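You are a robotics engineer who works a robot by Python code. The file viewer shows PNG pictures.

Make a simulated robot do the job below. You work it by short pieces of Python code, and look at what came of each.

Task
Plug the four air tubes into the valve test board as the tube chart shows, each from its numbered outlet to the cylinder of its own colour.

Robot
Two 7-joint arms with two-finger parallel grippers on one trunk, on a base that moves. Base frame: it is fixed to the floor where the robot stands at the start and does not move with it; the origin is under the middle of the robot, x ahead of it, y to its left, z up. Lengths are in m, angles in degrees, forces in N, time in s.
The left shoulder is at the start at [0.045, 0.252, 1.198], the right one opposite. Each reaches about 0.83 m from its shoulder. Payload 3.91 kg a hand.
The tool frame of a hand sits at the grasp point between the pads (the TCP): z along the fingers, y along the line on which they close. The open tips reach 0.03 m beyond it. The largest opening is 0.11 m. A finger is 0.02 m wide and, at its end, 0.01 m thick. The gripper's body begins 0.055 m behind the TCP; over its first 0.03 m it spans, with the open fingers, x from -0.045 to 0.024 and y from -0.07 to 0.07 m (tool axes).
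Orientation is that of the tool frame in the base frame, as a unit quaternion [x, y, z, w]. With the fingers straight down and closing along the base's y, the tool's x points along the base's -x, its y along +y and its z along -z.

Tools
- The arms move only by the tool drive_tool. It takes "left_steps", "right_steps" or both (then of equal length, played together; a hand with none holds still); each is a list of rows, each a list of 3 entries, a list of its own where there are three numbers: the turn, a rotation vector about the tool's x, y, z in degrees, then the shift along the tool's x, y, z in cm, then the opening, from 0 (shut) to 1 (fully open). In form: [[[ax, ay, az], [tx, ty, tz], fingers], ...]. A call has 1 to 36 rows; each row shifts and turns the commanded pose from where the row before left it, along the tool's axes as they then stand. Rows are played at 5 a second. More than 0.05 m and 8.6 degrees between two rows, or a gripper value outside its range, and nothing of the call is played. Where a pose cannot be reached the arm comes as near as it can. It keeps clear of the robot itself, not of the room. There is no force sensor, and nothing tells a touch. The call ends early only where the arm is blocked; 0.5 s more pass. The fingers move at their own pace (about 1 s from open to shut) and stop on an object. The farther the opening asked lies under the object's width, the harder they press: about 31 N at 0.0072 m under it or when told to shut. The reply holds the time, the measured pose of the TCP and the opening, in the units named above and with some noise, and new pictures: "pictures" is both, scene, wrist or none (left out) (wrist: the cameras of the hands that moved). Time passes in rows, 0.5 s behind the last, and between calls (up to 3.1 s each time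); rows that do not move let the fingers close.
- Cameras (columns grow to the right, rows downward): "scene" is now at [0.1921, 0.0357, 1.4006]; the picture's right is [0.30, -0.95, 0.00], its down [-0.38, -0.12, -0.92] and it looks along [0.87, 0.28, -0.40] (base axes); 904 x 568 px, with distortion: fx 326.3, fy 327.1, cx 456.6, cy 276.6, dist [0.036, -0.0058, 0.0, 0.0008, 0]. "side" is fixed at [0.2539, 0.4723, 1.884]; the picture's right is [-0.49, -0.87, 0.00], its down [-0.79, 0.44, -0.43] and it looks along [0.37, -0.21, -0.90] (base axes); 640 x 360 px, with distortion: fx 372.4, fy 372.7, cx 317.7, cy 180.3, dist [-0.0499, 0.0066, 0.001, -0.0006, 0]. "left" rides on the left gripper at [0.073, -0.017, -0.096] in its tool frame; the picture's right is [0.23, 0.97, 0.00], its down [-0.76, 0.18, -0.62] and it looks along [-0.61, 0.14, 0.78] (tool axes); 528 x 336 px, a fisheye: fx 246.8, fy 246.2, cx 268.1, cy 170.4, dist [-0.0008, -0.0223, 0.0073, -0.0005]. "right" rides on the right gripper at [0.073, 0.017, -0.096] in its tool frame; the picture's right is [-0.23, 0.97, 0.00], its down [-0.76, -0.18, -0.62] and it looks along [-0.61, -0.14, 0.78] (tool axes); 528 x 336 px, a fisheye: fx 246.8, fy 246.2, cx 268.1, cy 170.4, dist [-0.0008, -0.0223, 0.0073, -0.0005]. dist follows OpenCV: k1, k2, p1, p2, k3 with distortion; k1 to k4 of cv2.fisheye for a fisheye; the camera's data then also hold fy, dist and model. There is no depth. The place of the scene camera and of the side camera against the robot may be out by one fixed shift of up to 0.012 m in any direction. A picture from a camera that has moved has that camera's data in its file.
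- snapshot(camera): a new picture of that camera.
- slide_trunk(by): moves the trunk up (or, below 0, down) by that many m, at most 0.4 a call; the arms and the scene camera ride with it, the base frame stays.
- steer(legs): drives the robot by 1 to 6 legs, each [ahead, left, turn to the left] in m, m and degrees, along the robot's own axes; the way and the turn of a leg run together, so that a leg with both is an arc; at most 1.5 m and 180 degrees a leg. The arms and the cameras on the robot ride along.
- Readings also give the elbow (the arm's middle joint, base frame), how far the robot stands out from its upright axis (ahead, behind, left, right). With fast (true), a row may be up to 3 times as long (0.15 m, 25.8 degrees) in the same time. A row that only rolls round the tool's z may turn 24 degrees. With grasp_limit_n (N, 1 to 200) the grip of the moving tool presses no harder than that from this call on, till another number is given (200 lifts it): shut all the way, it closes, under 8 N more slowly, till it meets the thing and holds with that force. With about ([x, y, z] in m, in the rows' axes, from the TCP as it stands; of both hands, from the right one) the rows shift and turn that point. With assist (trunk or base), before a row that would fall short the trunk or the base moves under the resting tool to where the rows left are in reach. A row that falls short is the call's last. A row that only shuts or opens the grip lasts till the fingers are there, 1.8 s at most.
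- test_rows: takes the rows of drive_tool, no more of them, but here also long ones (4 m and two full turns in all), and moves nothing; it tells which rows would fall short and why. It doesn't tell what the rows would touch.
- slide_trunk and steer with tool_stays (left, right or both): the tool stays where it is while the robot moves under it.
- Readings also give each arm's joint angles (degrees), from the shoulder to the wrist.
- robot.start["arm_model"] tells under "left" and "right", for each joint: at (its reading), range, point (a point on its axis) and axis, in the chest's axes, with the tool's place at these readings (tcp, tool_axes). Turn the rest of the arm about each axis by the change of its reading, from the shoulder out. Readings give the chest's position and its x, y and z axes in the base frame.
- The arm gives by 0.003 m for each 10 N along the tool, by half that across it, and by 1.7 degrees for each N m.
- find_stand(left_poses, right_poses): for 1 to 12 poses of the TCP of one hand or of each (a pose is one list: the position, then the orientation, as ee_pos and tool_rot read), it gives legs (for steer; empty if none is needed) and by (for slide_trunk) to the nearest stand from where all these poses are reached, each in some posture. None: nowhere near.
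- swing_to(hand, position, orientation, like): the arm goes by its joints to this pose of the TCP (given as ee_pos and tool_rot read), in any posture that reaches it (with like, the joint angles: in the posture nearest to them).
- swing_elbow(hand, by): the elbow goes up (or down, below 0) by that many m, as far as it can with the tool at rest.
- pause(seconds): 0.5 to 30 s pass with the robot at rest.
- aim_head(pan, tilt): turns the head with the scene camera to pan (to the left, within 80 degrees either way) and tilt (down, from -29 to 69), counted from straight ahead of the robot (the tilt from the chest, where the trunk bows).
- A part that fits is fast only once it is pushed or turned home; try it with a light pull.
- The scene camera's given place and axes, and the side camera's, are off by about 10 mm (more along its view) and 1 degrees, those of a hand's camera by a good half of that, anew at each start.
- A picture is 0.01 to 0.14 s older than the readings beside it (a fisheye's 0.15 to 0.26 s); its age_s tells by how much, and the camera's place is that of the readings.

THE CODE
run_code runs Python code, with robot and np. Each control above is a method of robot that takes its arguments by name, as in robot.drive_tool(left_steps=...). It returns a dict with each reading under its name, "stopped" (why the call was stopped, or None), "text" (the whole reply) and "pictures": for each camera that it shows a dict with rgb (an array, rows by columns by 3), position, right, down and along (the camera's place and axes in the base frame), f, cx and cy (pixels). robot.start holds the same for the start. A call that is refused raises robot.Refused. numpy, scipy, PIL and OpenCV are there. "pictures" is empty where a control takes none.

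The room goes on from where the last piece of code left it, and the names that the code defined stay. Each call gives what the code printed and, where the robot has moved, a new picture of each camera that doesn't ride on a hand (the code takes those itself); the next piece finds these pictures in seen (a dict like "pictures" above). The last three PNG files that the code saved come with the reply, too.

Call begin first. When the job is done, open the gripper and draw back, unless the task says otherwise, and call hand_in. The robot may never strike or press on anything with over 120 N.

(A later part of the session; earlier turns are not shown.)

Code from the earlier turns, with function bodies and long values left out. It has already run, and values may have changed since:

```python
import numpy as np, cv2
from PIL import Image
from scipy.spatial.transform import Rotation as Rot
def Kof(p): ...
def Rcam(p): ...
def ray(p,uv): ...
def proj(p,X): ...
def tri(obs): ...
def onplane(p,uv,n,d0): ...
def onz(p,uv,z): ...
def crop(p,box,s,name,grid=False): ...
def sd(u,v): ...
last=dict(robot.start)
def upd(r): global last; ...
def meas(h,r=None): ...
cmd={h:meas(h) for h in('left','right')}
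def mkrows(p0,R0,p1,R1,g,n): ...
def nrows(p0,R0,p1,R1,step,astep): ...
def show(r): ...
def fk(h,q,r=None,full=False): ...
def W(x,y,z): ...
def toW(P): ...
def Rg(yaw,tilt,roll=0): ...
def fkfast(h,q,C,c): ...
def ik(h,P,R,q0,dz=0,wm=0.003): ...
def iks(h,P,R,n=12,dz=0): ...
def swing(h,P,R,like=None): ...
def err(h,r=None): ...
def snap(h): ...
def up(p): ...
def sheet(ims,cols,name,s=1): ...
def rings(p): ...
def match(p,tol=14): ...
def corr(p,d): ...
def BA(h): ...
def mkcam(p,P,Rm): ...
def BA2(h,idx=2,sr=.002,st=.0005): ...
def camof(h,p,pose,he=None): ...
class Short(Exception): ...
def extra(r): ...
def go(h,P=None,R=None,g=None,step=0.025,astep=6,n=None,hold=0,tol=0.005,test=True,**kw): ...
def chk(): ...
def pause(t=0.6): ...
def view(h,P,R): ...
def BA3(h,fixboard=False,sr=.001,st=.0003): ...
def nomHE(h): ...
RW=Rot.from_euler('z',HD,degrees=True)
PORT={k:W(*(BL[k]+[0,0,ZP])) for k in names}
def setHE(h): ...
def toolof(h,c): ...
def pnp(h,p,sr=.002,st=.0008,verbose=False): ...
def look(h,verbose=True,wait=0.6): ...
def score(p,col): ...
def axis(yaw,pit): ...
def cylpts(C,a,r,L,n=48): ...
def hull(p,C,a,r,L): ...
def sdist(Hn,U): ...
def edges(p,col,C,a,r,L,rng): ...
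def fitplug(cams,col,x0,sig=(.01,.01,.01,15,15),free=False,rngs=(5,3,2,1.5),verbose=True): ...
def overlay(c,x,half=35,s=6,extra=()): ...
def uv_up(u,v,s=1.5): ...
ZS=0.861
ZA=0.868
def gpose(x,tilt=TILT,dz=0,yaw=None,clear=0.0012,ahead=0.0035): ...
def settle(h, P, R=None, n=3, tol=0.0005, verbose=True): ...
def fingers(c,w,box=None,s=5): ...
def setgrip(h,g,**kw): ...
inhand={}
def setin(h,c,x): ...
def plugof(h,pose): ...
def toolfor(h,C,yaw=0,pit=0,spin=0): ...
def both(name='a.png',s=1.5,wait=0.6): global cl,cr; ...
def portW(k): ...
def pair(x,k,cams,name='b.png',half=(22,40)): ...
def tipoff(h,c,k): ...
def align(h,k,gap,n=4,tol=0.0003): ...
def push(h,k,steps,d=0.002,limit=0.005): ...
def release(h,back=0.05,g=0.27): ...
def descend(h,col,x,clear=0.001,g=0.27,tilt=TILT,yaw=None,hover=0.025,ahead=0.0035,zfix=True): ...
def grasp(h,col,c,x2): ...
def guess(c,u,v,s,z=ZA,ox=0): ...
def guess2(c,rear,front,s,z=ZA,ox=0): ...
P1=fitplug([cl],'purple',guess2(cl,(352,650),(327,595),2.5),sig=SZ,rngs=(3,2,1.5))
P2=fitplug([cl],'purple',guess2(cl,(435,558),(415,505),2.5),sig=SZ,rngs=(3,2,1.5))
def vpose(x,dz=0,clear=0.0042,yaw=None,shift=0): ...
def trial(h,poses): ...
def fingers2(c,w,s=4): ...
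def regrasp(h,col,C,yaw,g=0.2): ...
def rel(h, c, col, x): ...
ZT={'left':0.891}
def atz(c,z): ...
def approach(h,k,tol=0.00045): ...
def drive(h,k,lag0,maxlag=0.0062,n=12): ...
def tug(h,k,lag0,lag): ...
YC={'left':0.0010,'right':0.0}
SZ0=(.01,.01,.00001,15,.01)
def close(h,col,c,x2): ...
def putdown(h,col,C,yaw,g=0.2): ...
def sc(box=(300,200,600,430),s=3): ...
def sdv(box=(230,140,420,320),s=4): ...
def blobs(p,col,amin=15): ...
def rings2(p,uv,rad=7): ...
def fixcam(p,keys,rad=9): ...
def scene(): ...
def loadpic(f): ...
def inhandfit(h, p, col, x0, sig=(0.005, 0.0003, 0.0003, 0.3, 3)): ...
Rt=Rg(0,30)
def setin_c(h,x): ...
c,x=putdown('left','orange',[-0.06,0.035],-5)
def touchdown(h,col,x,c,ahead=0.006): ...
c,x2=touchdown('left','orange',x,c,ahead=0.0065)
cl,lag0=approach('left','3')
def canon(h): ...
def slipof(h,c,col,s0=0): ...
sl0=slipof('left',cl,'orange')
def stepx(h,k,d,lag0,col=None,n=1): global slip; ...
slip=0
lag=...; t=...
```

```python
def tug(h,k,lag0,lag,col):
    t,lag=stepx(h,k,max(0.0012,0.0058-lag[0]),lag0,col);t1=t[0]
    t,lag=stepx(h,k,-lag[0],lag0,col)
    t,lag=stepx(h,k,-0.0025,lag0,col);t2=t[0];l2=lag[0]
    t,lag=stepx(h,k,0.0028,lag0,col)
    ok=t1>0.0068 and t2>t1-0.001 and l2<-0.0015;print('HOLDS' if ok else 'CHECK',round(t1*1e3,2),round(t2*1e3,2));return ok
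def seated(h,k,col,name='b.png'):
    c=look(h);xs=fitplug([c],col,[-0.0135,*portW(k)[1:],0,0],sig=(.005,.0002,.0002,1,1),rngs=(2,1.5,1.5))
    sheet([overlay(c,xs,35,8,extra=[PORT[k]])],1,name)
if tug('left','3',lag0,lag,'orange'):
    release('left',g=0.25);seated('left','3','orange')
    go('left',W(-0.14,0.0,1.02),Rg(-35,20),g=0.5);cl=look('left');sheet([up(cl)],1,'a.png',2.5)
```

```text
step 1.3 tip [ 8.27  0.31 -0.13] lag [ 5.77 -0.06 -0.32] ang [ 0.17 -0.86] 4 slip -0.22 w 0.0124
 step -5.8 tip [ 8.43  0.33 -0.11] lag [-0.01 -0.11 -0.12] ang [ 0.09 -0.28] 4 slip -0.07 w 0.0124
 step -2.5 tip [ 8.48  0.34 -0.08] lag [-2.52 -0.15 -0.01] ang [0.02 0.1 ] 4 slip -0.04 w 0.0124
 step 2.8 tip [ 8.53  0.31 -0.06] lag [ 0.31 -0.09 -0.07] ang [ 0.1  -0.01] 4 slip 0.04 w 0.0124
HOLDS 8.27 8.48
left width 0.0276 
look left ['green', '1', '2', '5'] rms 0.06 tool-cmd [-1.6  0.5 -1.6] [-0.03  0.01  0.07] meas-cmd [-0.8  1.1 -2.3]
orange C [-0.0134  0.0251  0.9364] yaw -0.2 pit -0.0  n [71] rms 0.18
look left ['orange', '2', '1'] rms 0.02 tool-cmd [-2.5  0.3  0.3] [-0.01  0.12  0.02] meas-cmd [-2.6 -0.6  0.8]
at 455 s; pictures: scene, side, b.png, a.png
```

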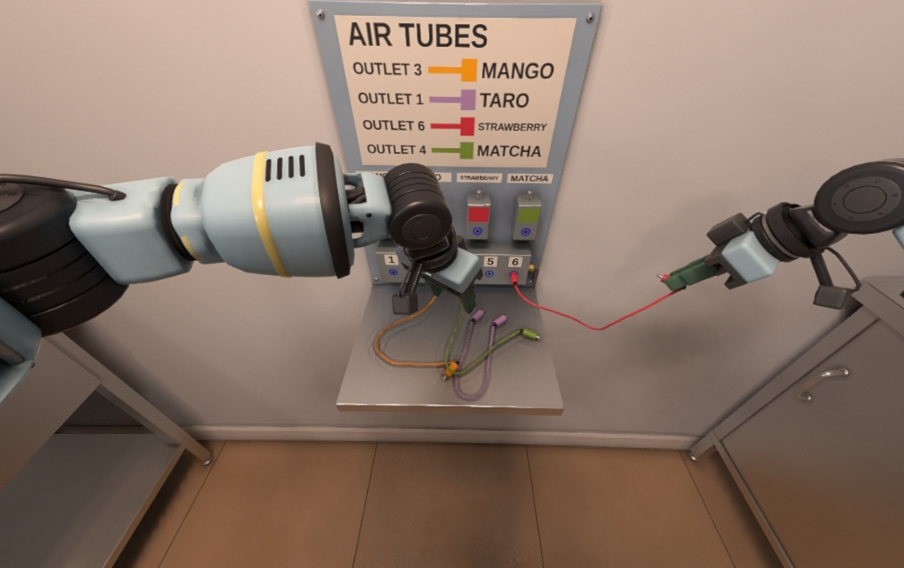

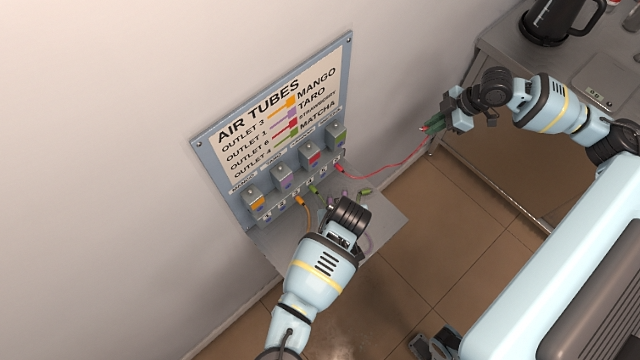

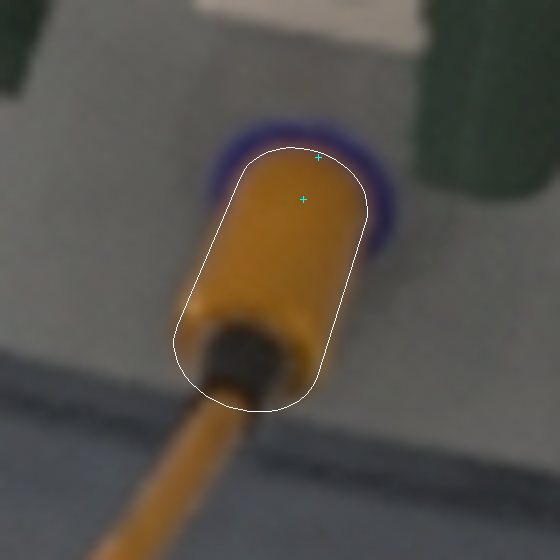

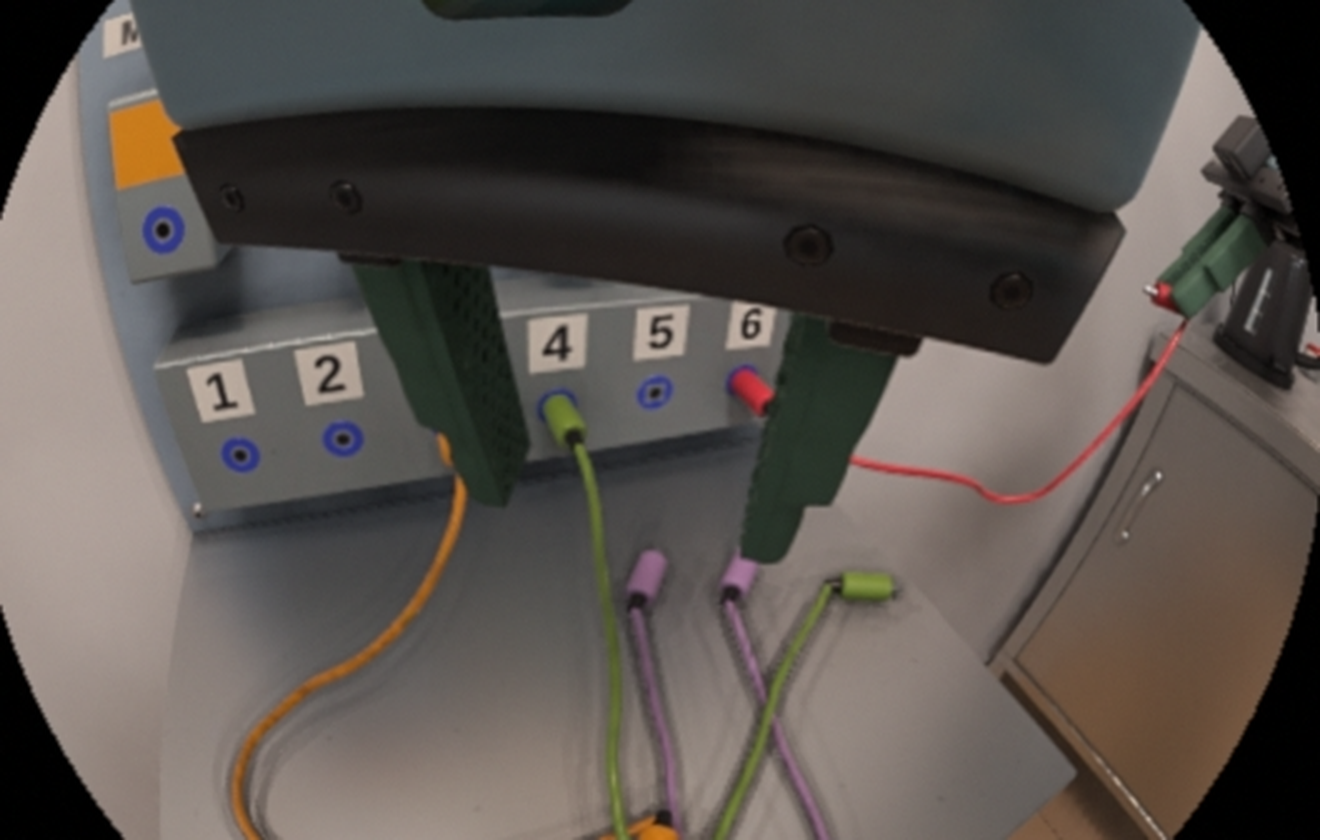

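```python
P2=fitplug([cl],'purple',P2,sig=SZ0,rngs=(3,2,1.5));P1=fitplug([cl],'purple',P1,sig=SZ0,rngs=(3,2,1.5))
P2=np.array([-0.0694,-0.0982,0.8683,-47.7,0])
print(trial('left',[gpose(P2,dz=0.08,ahead=0.006),gpose(P2,ahead=0.006)]))
go('left',*gpose(P2,dz=0.09,ahead=0.006),g=0.24)
go('left',*gpose(P2,dz=0.035,ahead=0.006),step=0.012)
c=look('left');P2=fitplug([c],'purple',P2,sig=SZ0,rngs=(4,3,2,1.5));sheet([up(c)],1,'a.png',2.5)
cr=look('right',wait=0);crop(up(cr),(40,100,240,300),4,'b.png')
```

```text
purple C [-0.0689 -0.0976  0.868 ] yaw -46.6 pit 0.1  n [32] rms 0.30
purple C [-0.0557 -0.0527  0.868 ] yaw -38.3 pit -0.0  n [49] rms 0.25
every row is in reach
look left [] rms None tool-cmd [-2.4  0.1  0.4] [ 0.27 -0.08 -0.2 ] meas-cmd [-0.6  0.6 -0.3]
purple C [-0.0688 -0.0971  0.8683] yaw -48.1 pit 0.0  n [83] rms 0.30
look right [] rms None tool-cmd [-0.1 -0.4  1.1] [ 0.17 -0.12 -0.21] meas-cmd [-0.3 -0.6  0.5]
at 459 s; pictures: scene, side, a.png, b.png
```

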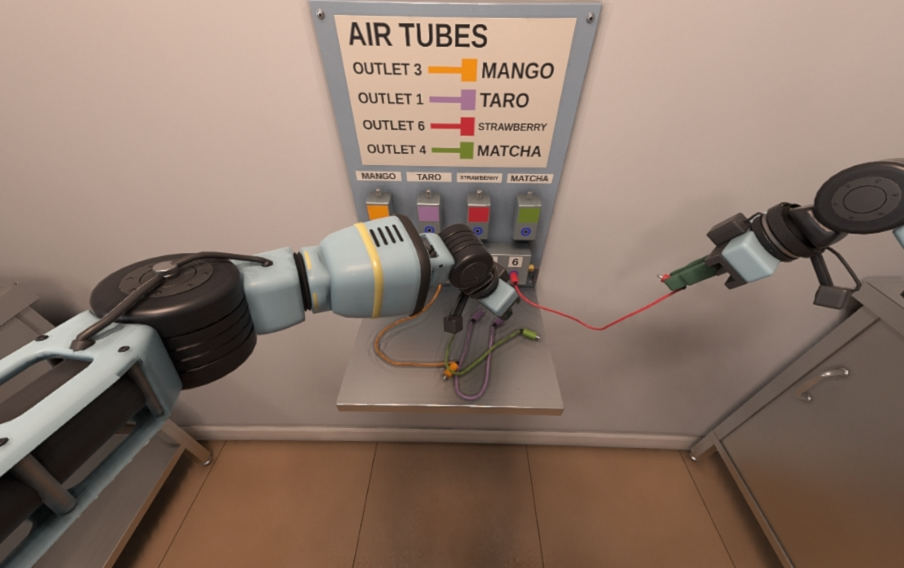

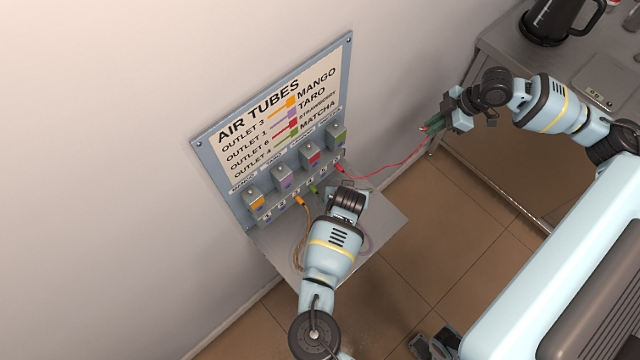

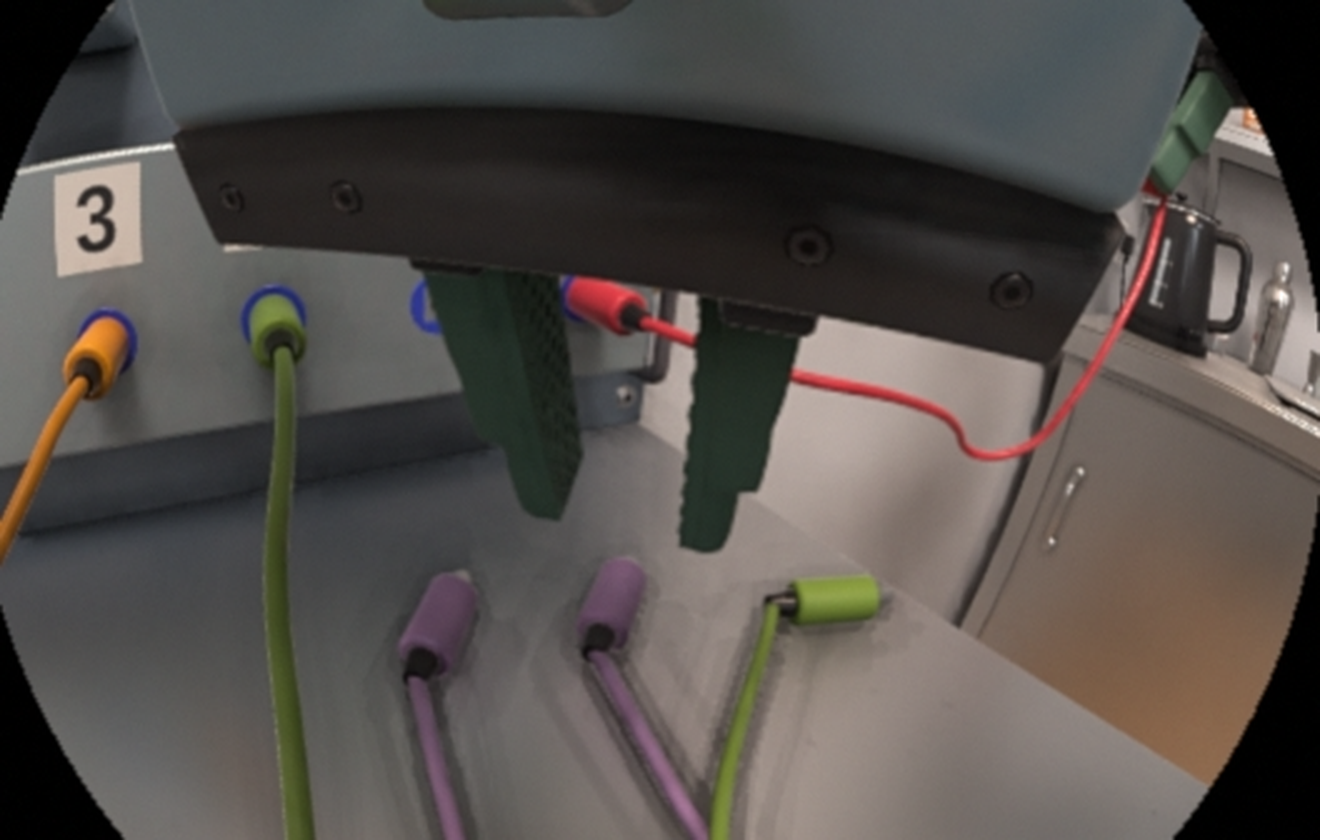

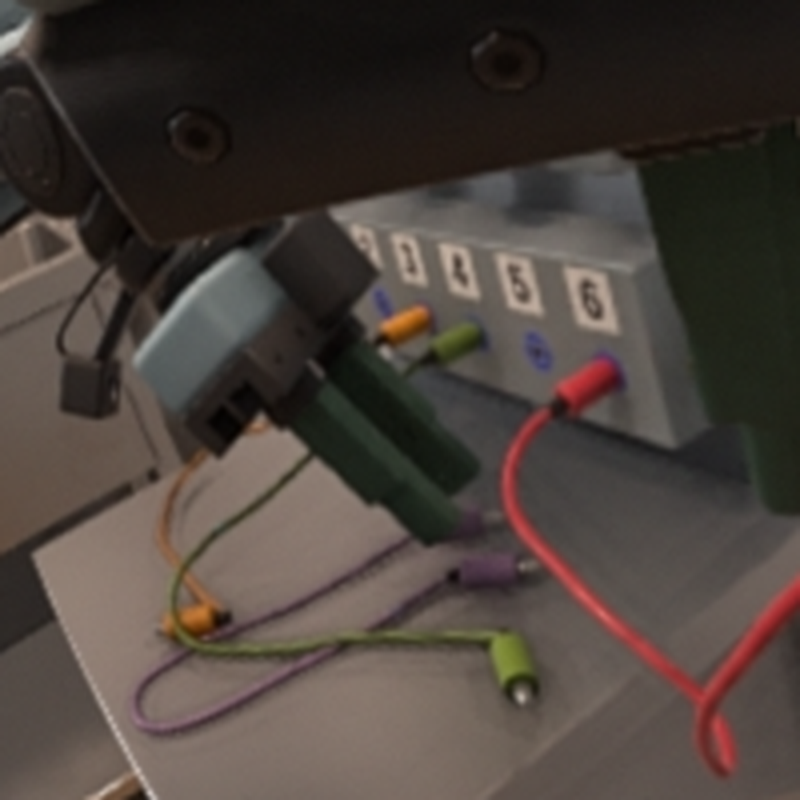

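```python
c,x2=touchdown('left','purple',P2,c,ahead=0.006)
Image.fromarray(fingers2(c,last['left_width'],5)).save('b.png');sheet([up(c)],1,'a.png',2)
```

```text
off [-0.2  0.6  0. ] dyaw -0.0 z 0.8935
look left [] rms None tool-cmd [-1.6  1.   1. ] [0.1  0.01 0.13] meas-cmd [-2.4  0.5  1.3]
purple C [-0.0673 -0.0975  0.8683] yaw -48.1 pit 0.0  n [86] rms 0.37
inhand left [-4.73  0.53 28.91] [-0.867 -0.003  0.499]
at 462 s; pictures: scene, side, b.png, a.png
```

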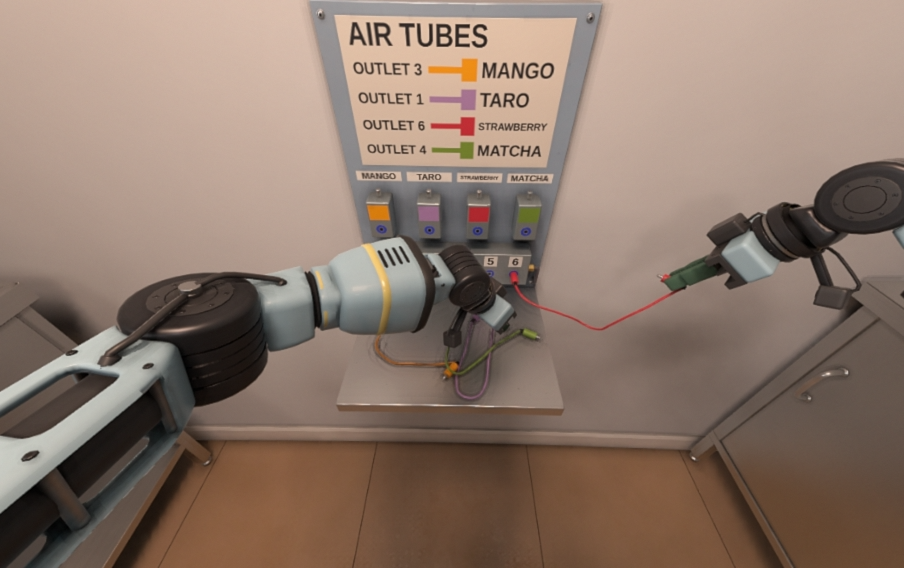

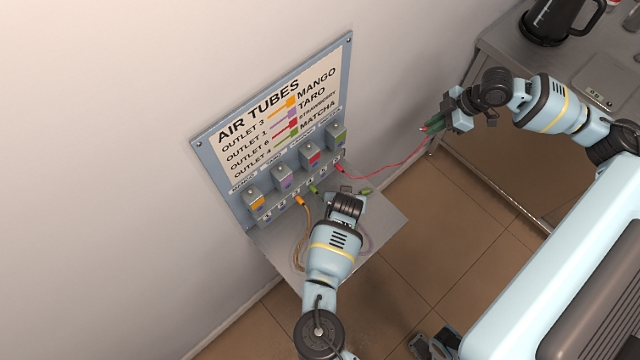

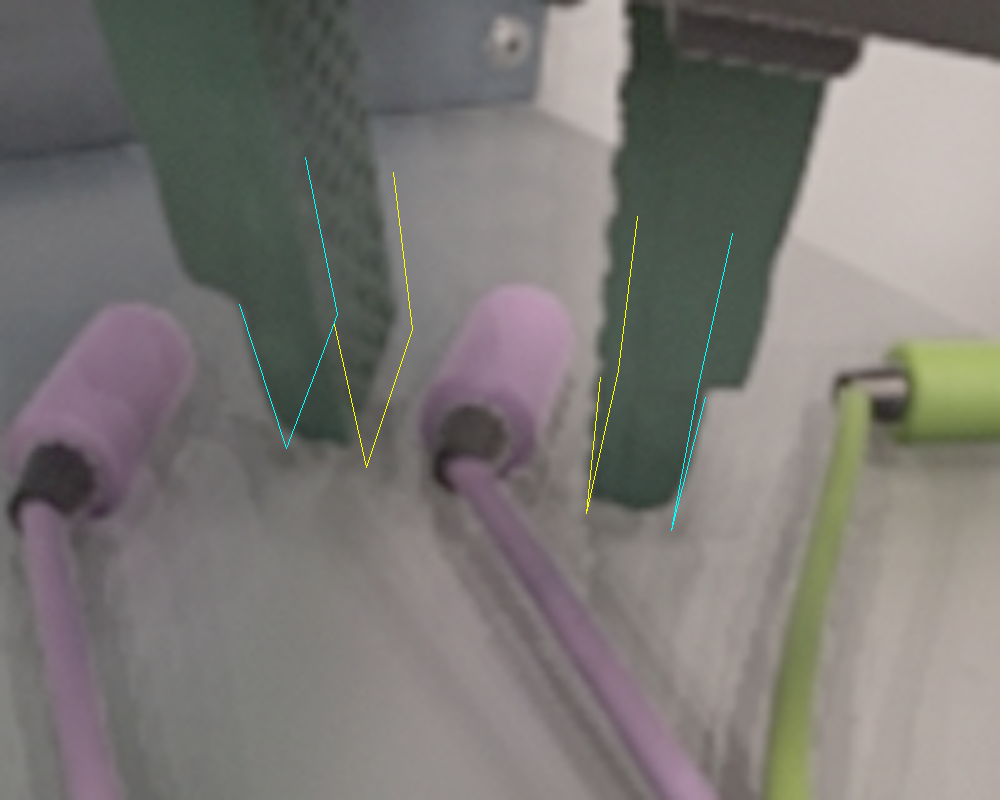

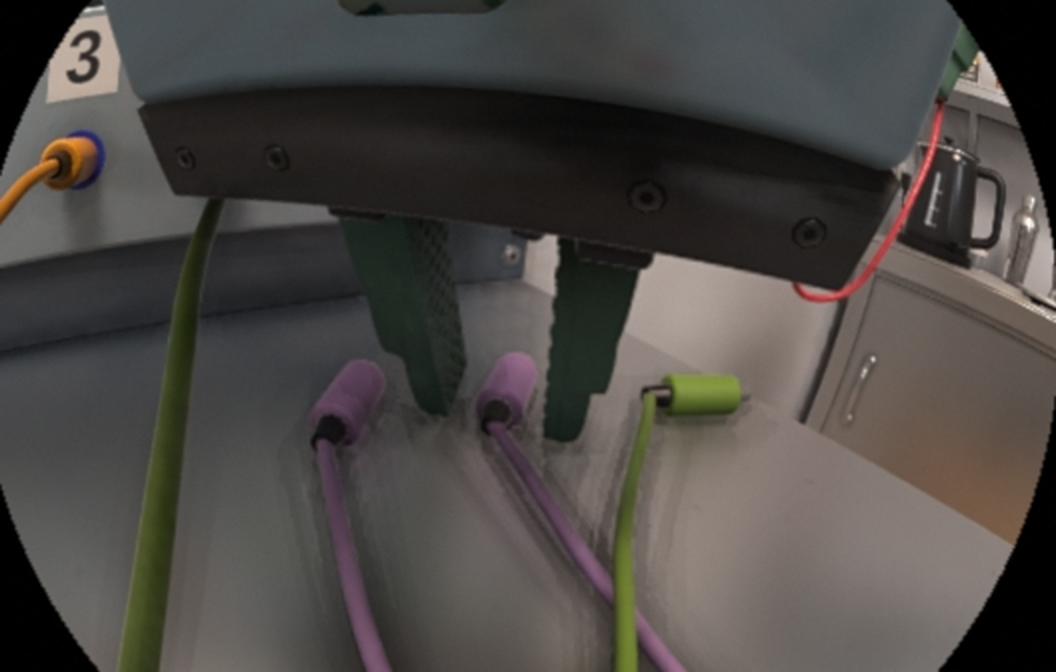

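```python
go('left',cmd['left'][0]+axis(x2[3],0)*0.0027+[0,0,0.003],n=1);go('left',cmd['left'][0]+[0,0,-0.003],n=1)
c=atz(look('left'),ZT['left']);x2=fitplug([c],'purple',x2,sig=SZ0,rngs=(4,3,2,1.5));setin('left',c,x2)
c1,x3=close('left','purple',c,x2)
go('left',cmd['left'][0]+[0,0,0.04],step=0.008)
go('left',*toolfor('left',[-0.06,-0.075,0.98],-20),step=0.01)
pause();i1=sc((260,200,600,430),2.5);cr=look('right',wait=0)
sheet([i1,np.asarray(crop(up(cr),(20,110,250,300),3,None))],2,'b.png')
```

```text
look left [] rms None tool-cmd [-2.9  0.4  2.4] [ 0.04 -0.01  0.1 ] meas-cmd [-2.7 -0.3  1.7]
purple C [-0.0685 -0.0972  0.8683] yaw -48.6 pit 0.0  n [90] rms 0.40
inhand left [-1.85  1.3  27.27] [-0.866 -0.011  0.5  ]
left width 0.0126 
purple C [-0.069  -0.0968  0.8683] yaw -48.0 pit 0.0  n [63] rms 0.50
inhand left [-2.05  1.42 27.41] [-0.866  0.     0.5  ]
look right [] rms None tool-cmd [-0.1 -0.4  1.1] [ 0.16 -0.12 -0.21] meas-cmd [-0.2 -0.6  0.5]
at 470 s; pictures: scene, side, b.png
```

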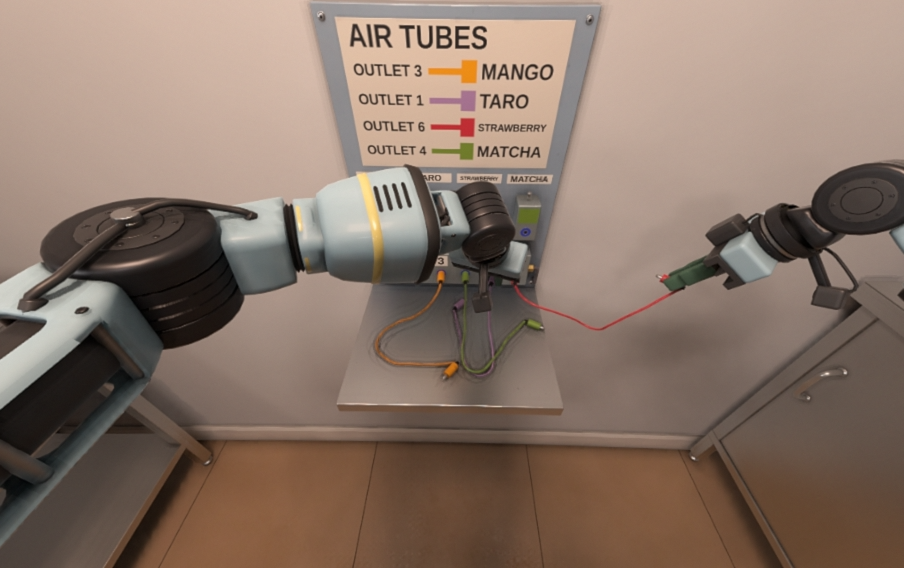

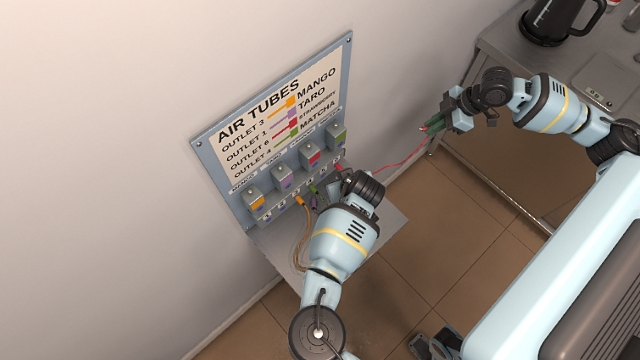

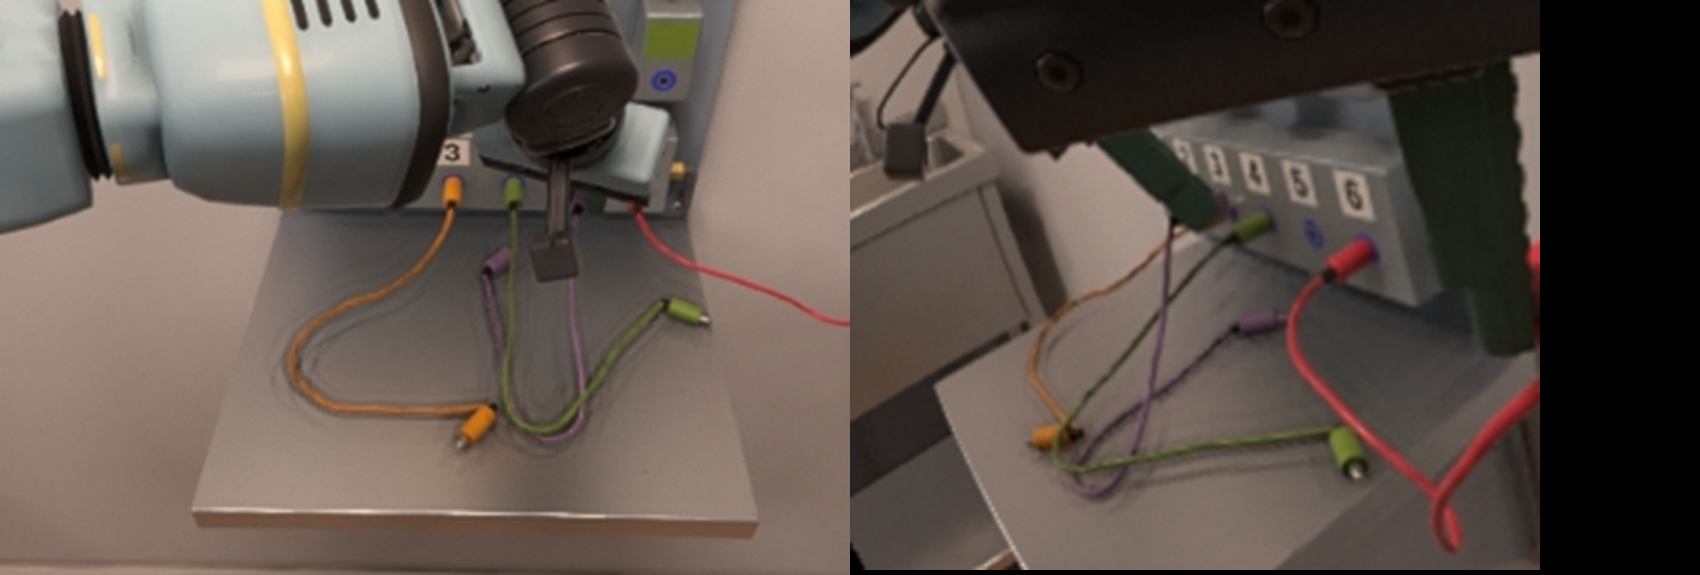

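```python
go('left',*toolfor('left',[-0.05,-0.06,1.08],0),step=0.01)
pause();i1=sc((300,150,620,430),2.2)
go('left',*toolfor('left',[-0.05,-0.06,1.18],0),step=0.01)
pause();i2=sc((300,150,620,430),2.2)
go('left',*toolfor('left',[-0.05,-0.06,1.28],0),step=0.01)
pause(1.5);i3=sc((300,150,620,430),2.2);cr=look('right',wait=0)
sheet([i1,i2,i3,np.asarray(crop(up(cr),(20,110,250,300),3,None))],2,'b.png')
```

```text
left hand would fall short: row 10, 11 (row 10: the arm would meet the robot's body; short by 0.009 m and 0.0 degrees; no clear posture reaches the last pose from here; it does with the base 0.1 m ahead and 0.0 to the left; it does with the tool turned by [3.0, -15.0, 0.0] degrees about the base axes; with assist the robot looks for a place from which the rows are in reach)
Traceback (most recent call last):
  File "code75", line 6, in <module>
    go('left',*toolfor('left',[-0.05,-0.06,1.28],0),step=0.01)
    ~~^^^^^^^^^^^^^^^^^^^^^^^^^^^^^^^^^^^^^^^^^^^^^^^^^^^^^^^^
  File "code17", line 15, in go
    if 'every row is in reach' not in t: print(t); raise Short('test')
                                                   ^^^^^^^^^^^^^^^^^^^
Short: test
at 479 s; pictures: scene, side
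```

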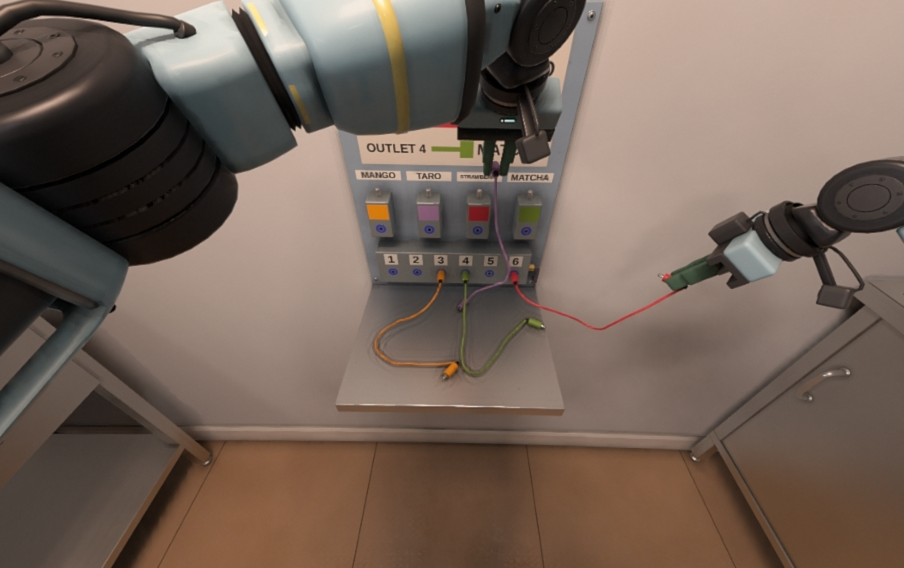

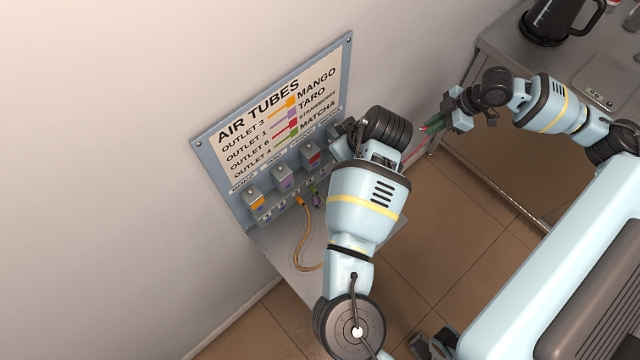

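```python
cr=look('right',wait=0);j1=np.asarray(crop(up(cr),(20,110,250,300),3,None))
print(trial('left',[toolfor('left',[-0.06,-0.075,1.21],-10,20),toolfor('left',[-0.07,-0.07,1.27],-10,25)]))
go('left',*toolfor('left',[-0.06,-0.075,1.21],-10,20),step=0.008,astep=3)
pause();i2=sc((300,150,620,430),2.2);cr=look('right',wait=0);j2=np.asarray(crop(up(cr),(20,110,250,300),3,None))
sheet([i1,j1,i2,j2],2,'b.png')
```

```text
look right [] rms None tool-cmd [-0.1 -0.4  1.1] [ 0.17 -0.12 -0.21] meas-cmd [-0.2 -0.6  0.5]
every row is in reach
look right [] rms None tool-cmd [-0.1 -0.4  1.1] [ 0.17 -0.12 -0.2 ] meas-cmd [-0.2 -0.6  0.5]
at 487 s; pictures: scene, side, b.png
```

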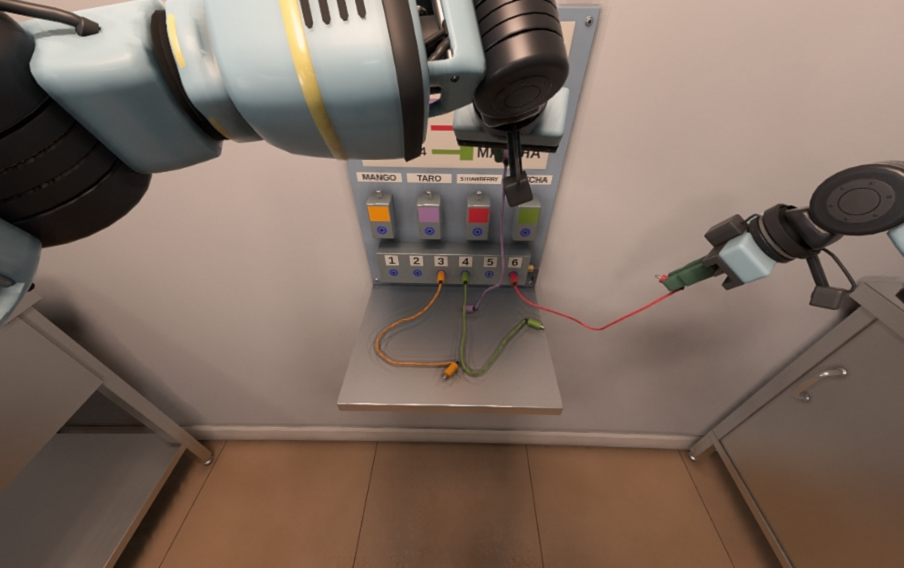

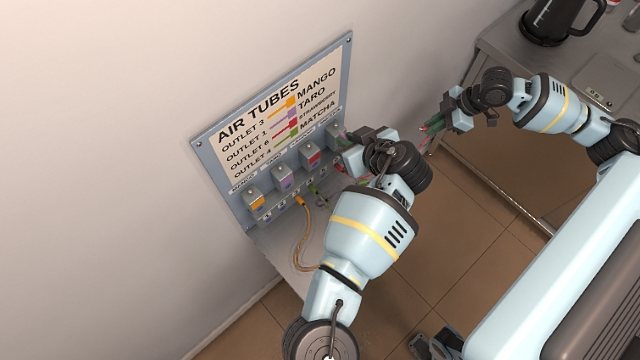

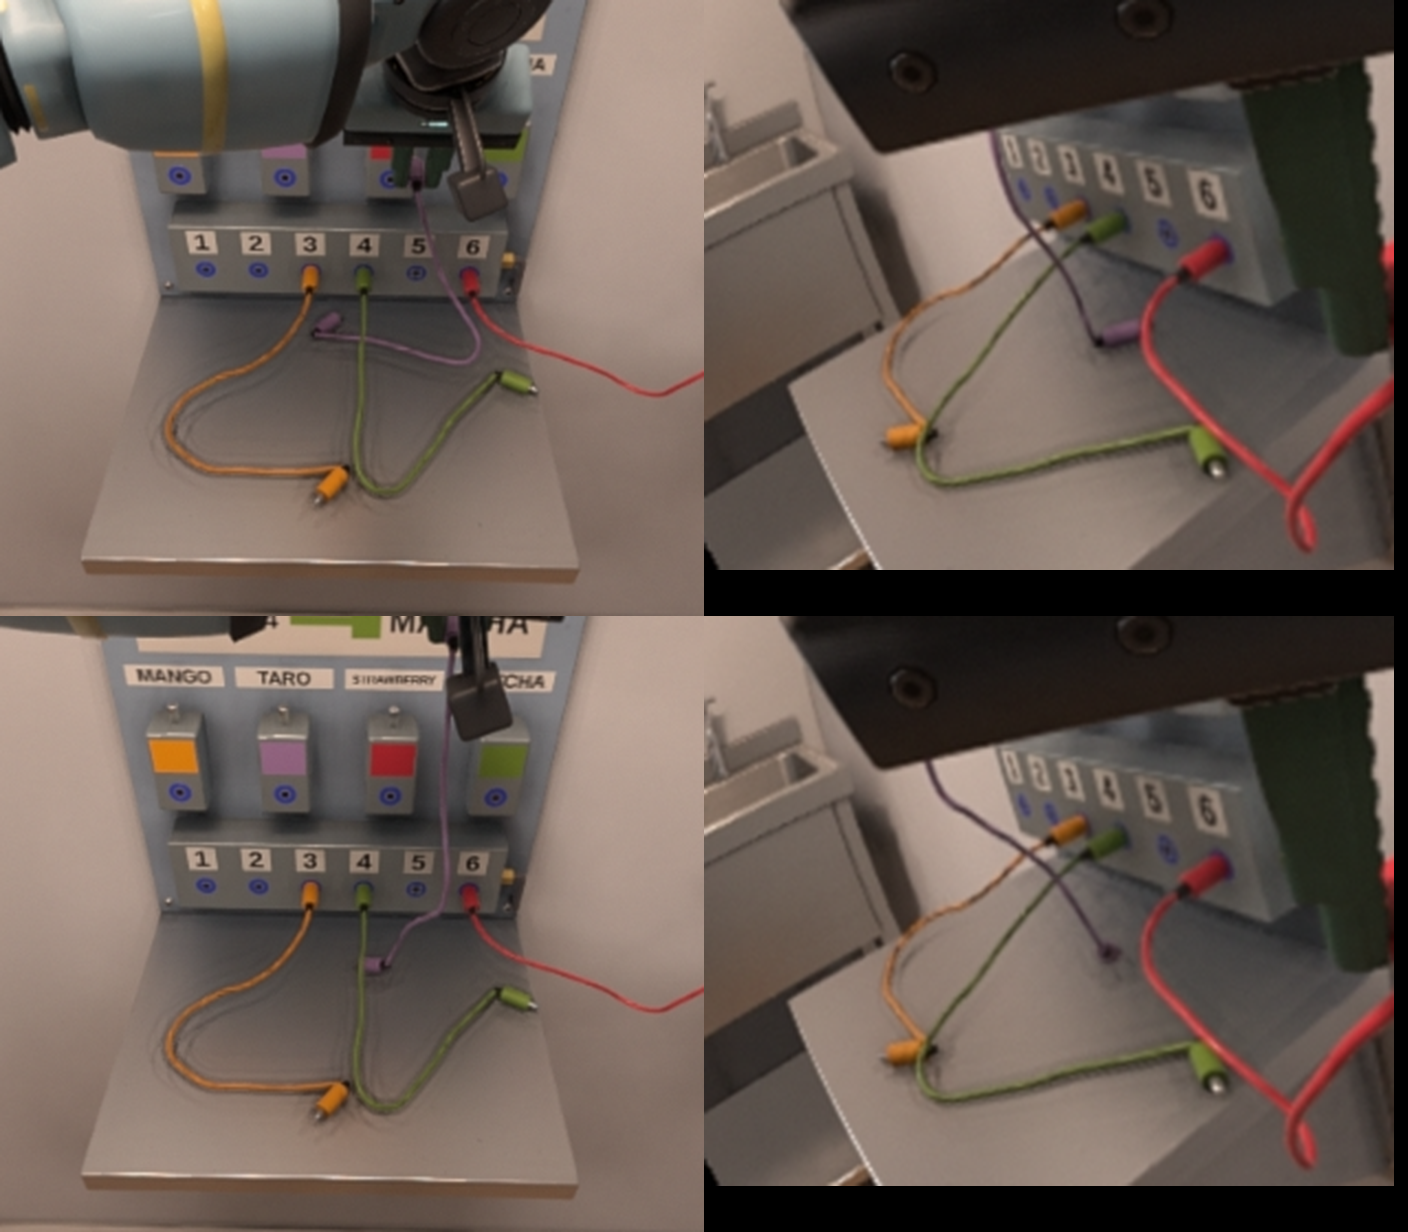

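```python
way=[toolfor('left',[-0.07,-0.08,1.27],-20,28),toolfor('left',[-0.15,-0.15,1.28],-45,30)]
print(trial('left',way))
go('left',*way[0],step=0.008,astep=3)
go('left',*way[1],step=0.008,astep=3)
pause(2.0);cs_=scene();cr=look('right',wait=0);print(blobs(cs_,'purple'),blobs(cr,'purple',5));show(last)
sheet([np.asarray(crop(cs_,(300,150,660,430),2.2,None)),np.asarray(crop(up(cr),(20,110,250,336),3,None))],2,'b.png')
```

```text
every row is in reach
look right [] rms None tool-cmd [-0.1 -0.4  1.1] [ 0.16 -0.12 -0.2 ] meas-cmd [-0.2 -0.6  0.5]
[(array([460.8,  96.5]), 382), (array([590.5, 116. ]), 20), (array([427.6, 211.9]), 290), (array([523.4, 342.8]), 60)] [(array([405.7,  76.8]), 113)]
stopped: None
left [0.5032, 0.1432, 1.2939] [0.241, 0.834, -0.139, 0.477] w 0.0126 q [130.7, 10.9, -81.0, 93.1, 69.6, -57.0, 49.7] el [0.2496, 0.5116, 1.319]
right [0.592, -0.0702, 1.0549] [-0.464, 0.847, 0.126, 0.228] w 0.0126 q [97.0, 65.3, -69.2, 95.6, 93.7, -70.3, -16.2] el [0.2974, -0.3326, 1.1715]
at 496 s; pictures: scene, side, b.png
```

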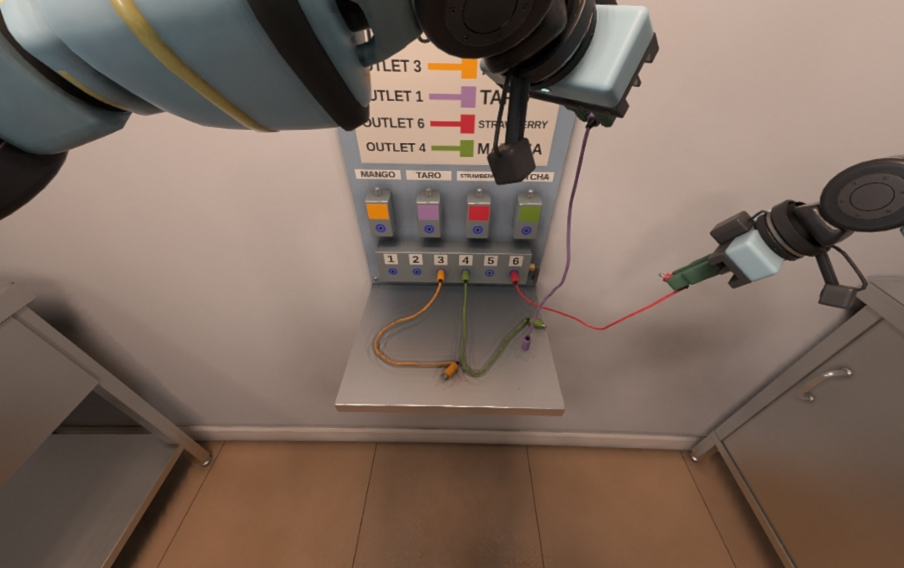

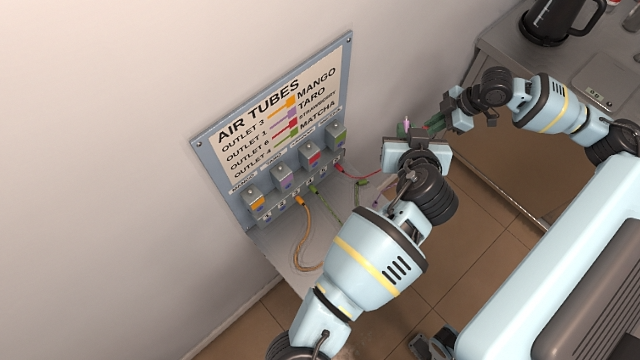

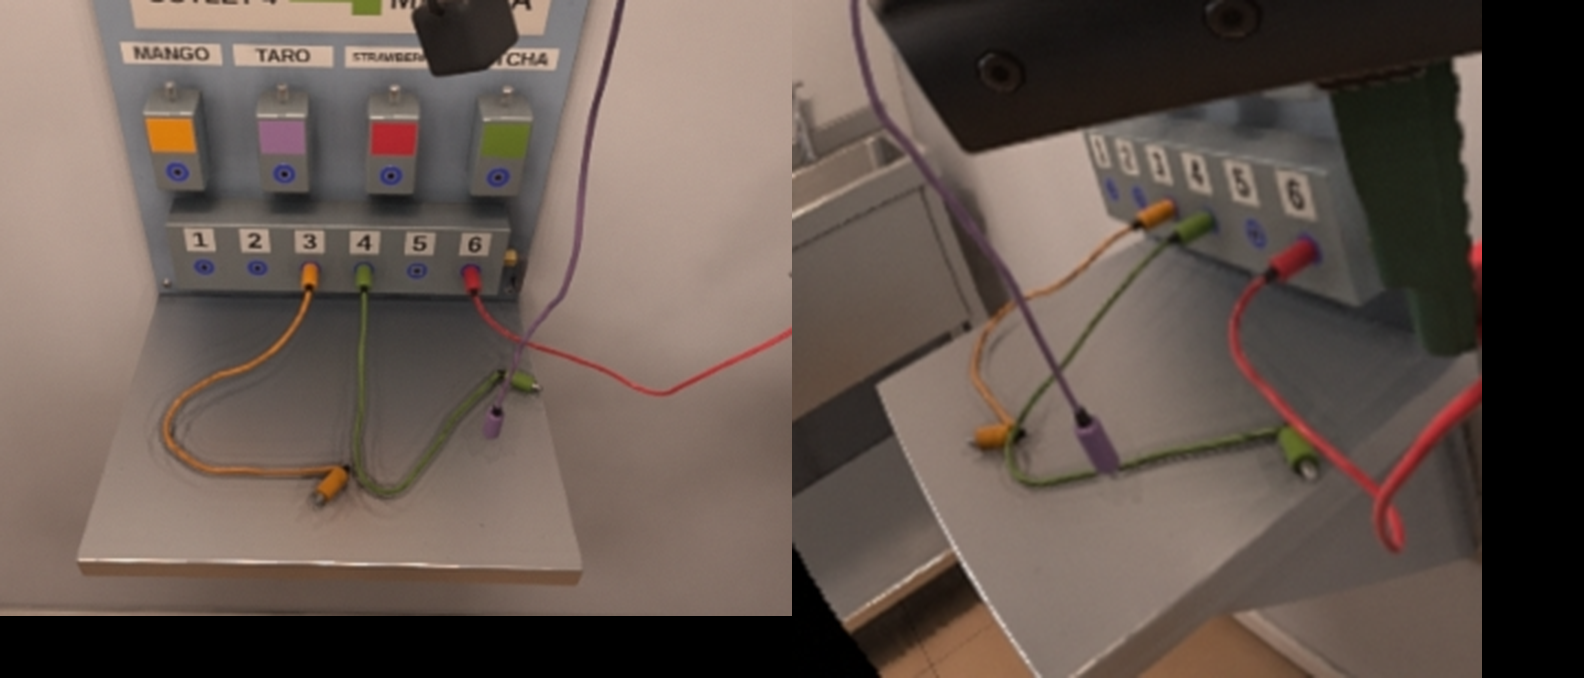

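```python
F=toW(tri([(cs_,(523.4,342.8)),(cr,(405.7,76.8))])[0]);print(F)
H0=np.array([-0.15,-0.15,1.28]);dz=F[2]-0.0215-ZS
H1=H0+[-0.185-F[0],-0.135-F[1],-dz]
go('left',*toolfor('left',H1,-45,30),step=0.008)
F0=np.array([-0.185,-0.135,ZS]);Lr=np.linalg.norm(H1-F0);print(H1,Lr)
E_=np.array([-0.075,0.115,1.02]);d0=(H1-F0)/Lr;d1=(E_-F0)/np.linalg.norm(E_-F0);print(np.linalg.norm(E_-F0))
ims=[]
for s,yaw,pit in[(0.17,-35,28),(0.35,-20,24),(0.55,0,18),(0.78,10,10),(1.0,10,3)]:
    d=d0*(1-s)+d1*s;d/=np.linalg.norm(d);H=F0+d*(Lr*(1-s)+np.linalg.norm(E_-F0)*s)
    print(H);go('left',*toolfor('left',H,yaw,pit),step=0.01,astep=3)
    if s in(0.35,0.55,0.78,1.0): pause(0.5);ims.append(sc((300,200,620,430),2.2))
sheet(ims,2,'b.png')
```

```text
[-0.1542 -0.1288  0.9074]
[-0.1808 -0.1562  1.2551] 0.3946963786600792
0.3160395544864598
[-0.1568 -0.0978  1.2395]
[-0.1306 -0.0328  1.2094]
[-0.1045  0.0335  1.1587]
[-0.0839  0.0883  1.0869]
[-0.075  0.115  1.02 ]
at 515 s; pictures: scene, side, b.png
```

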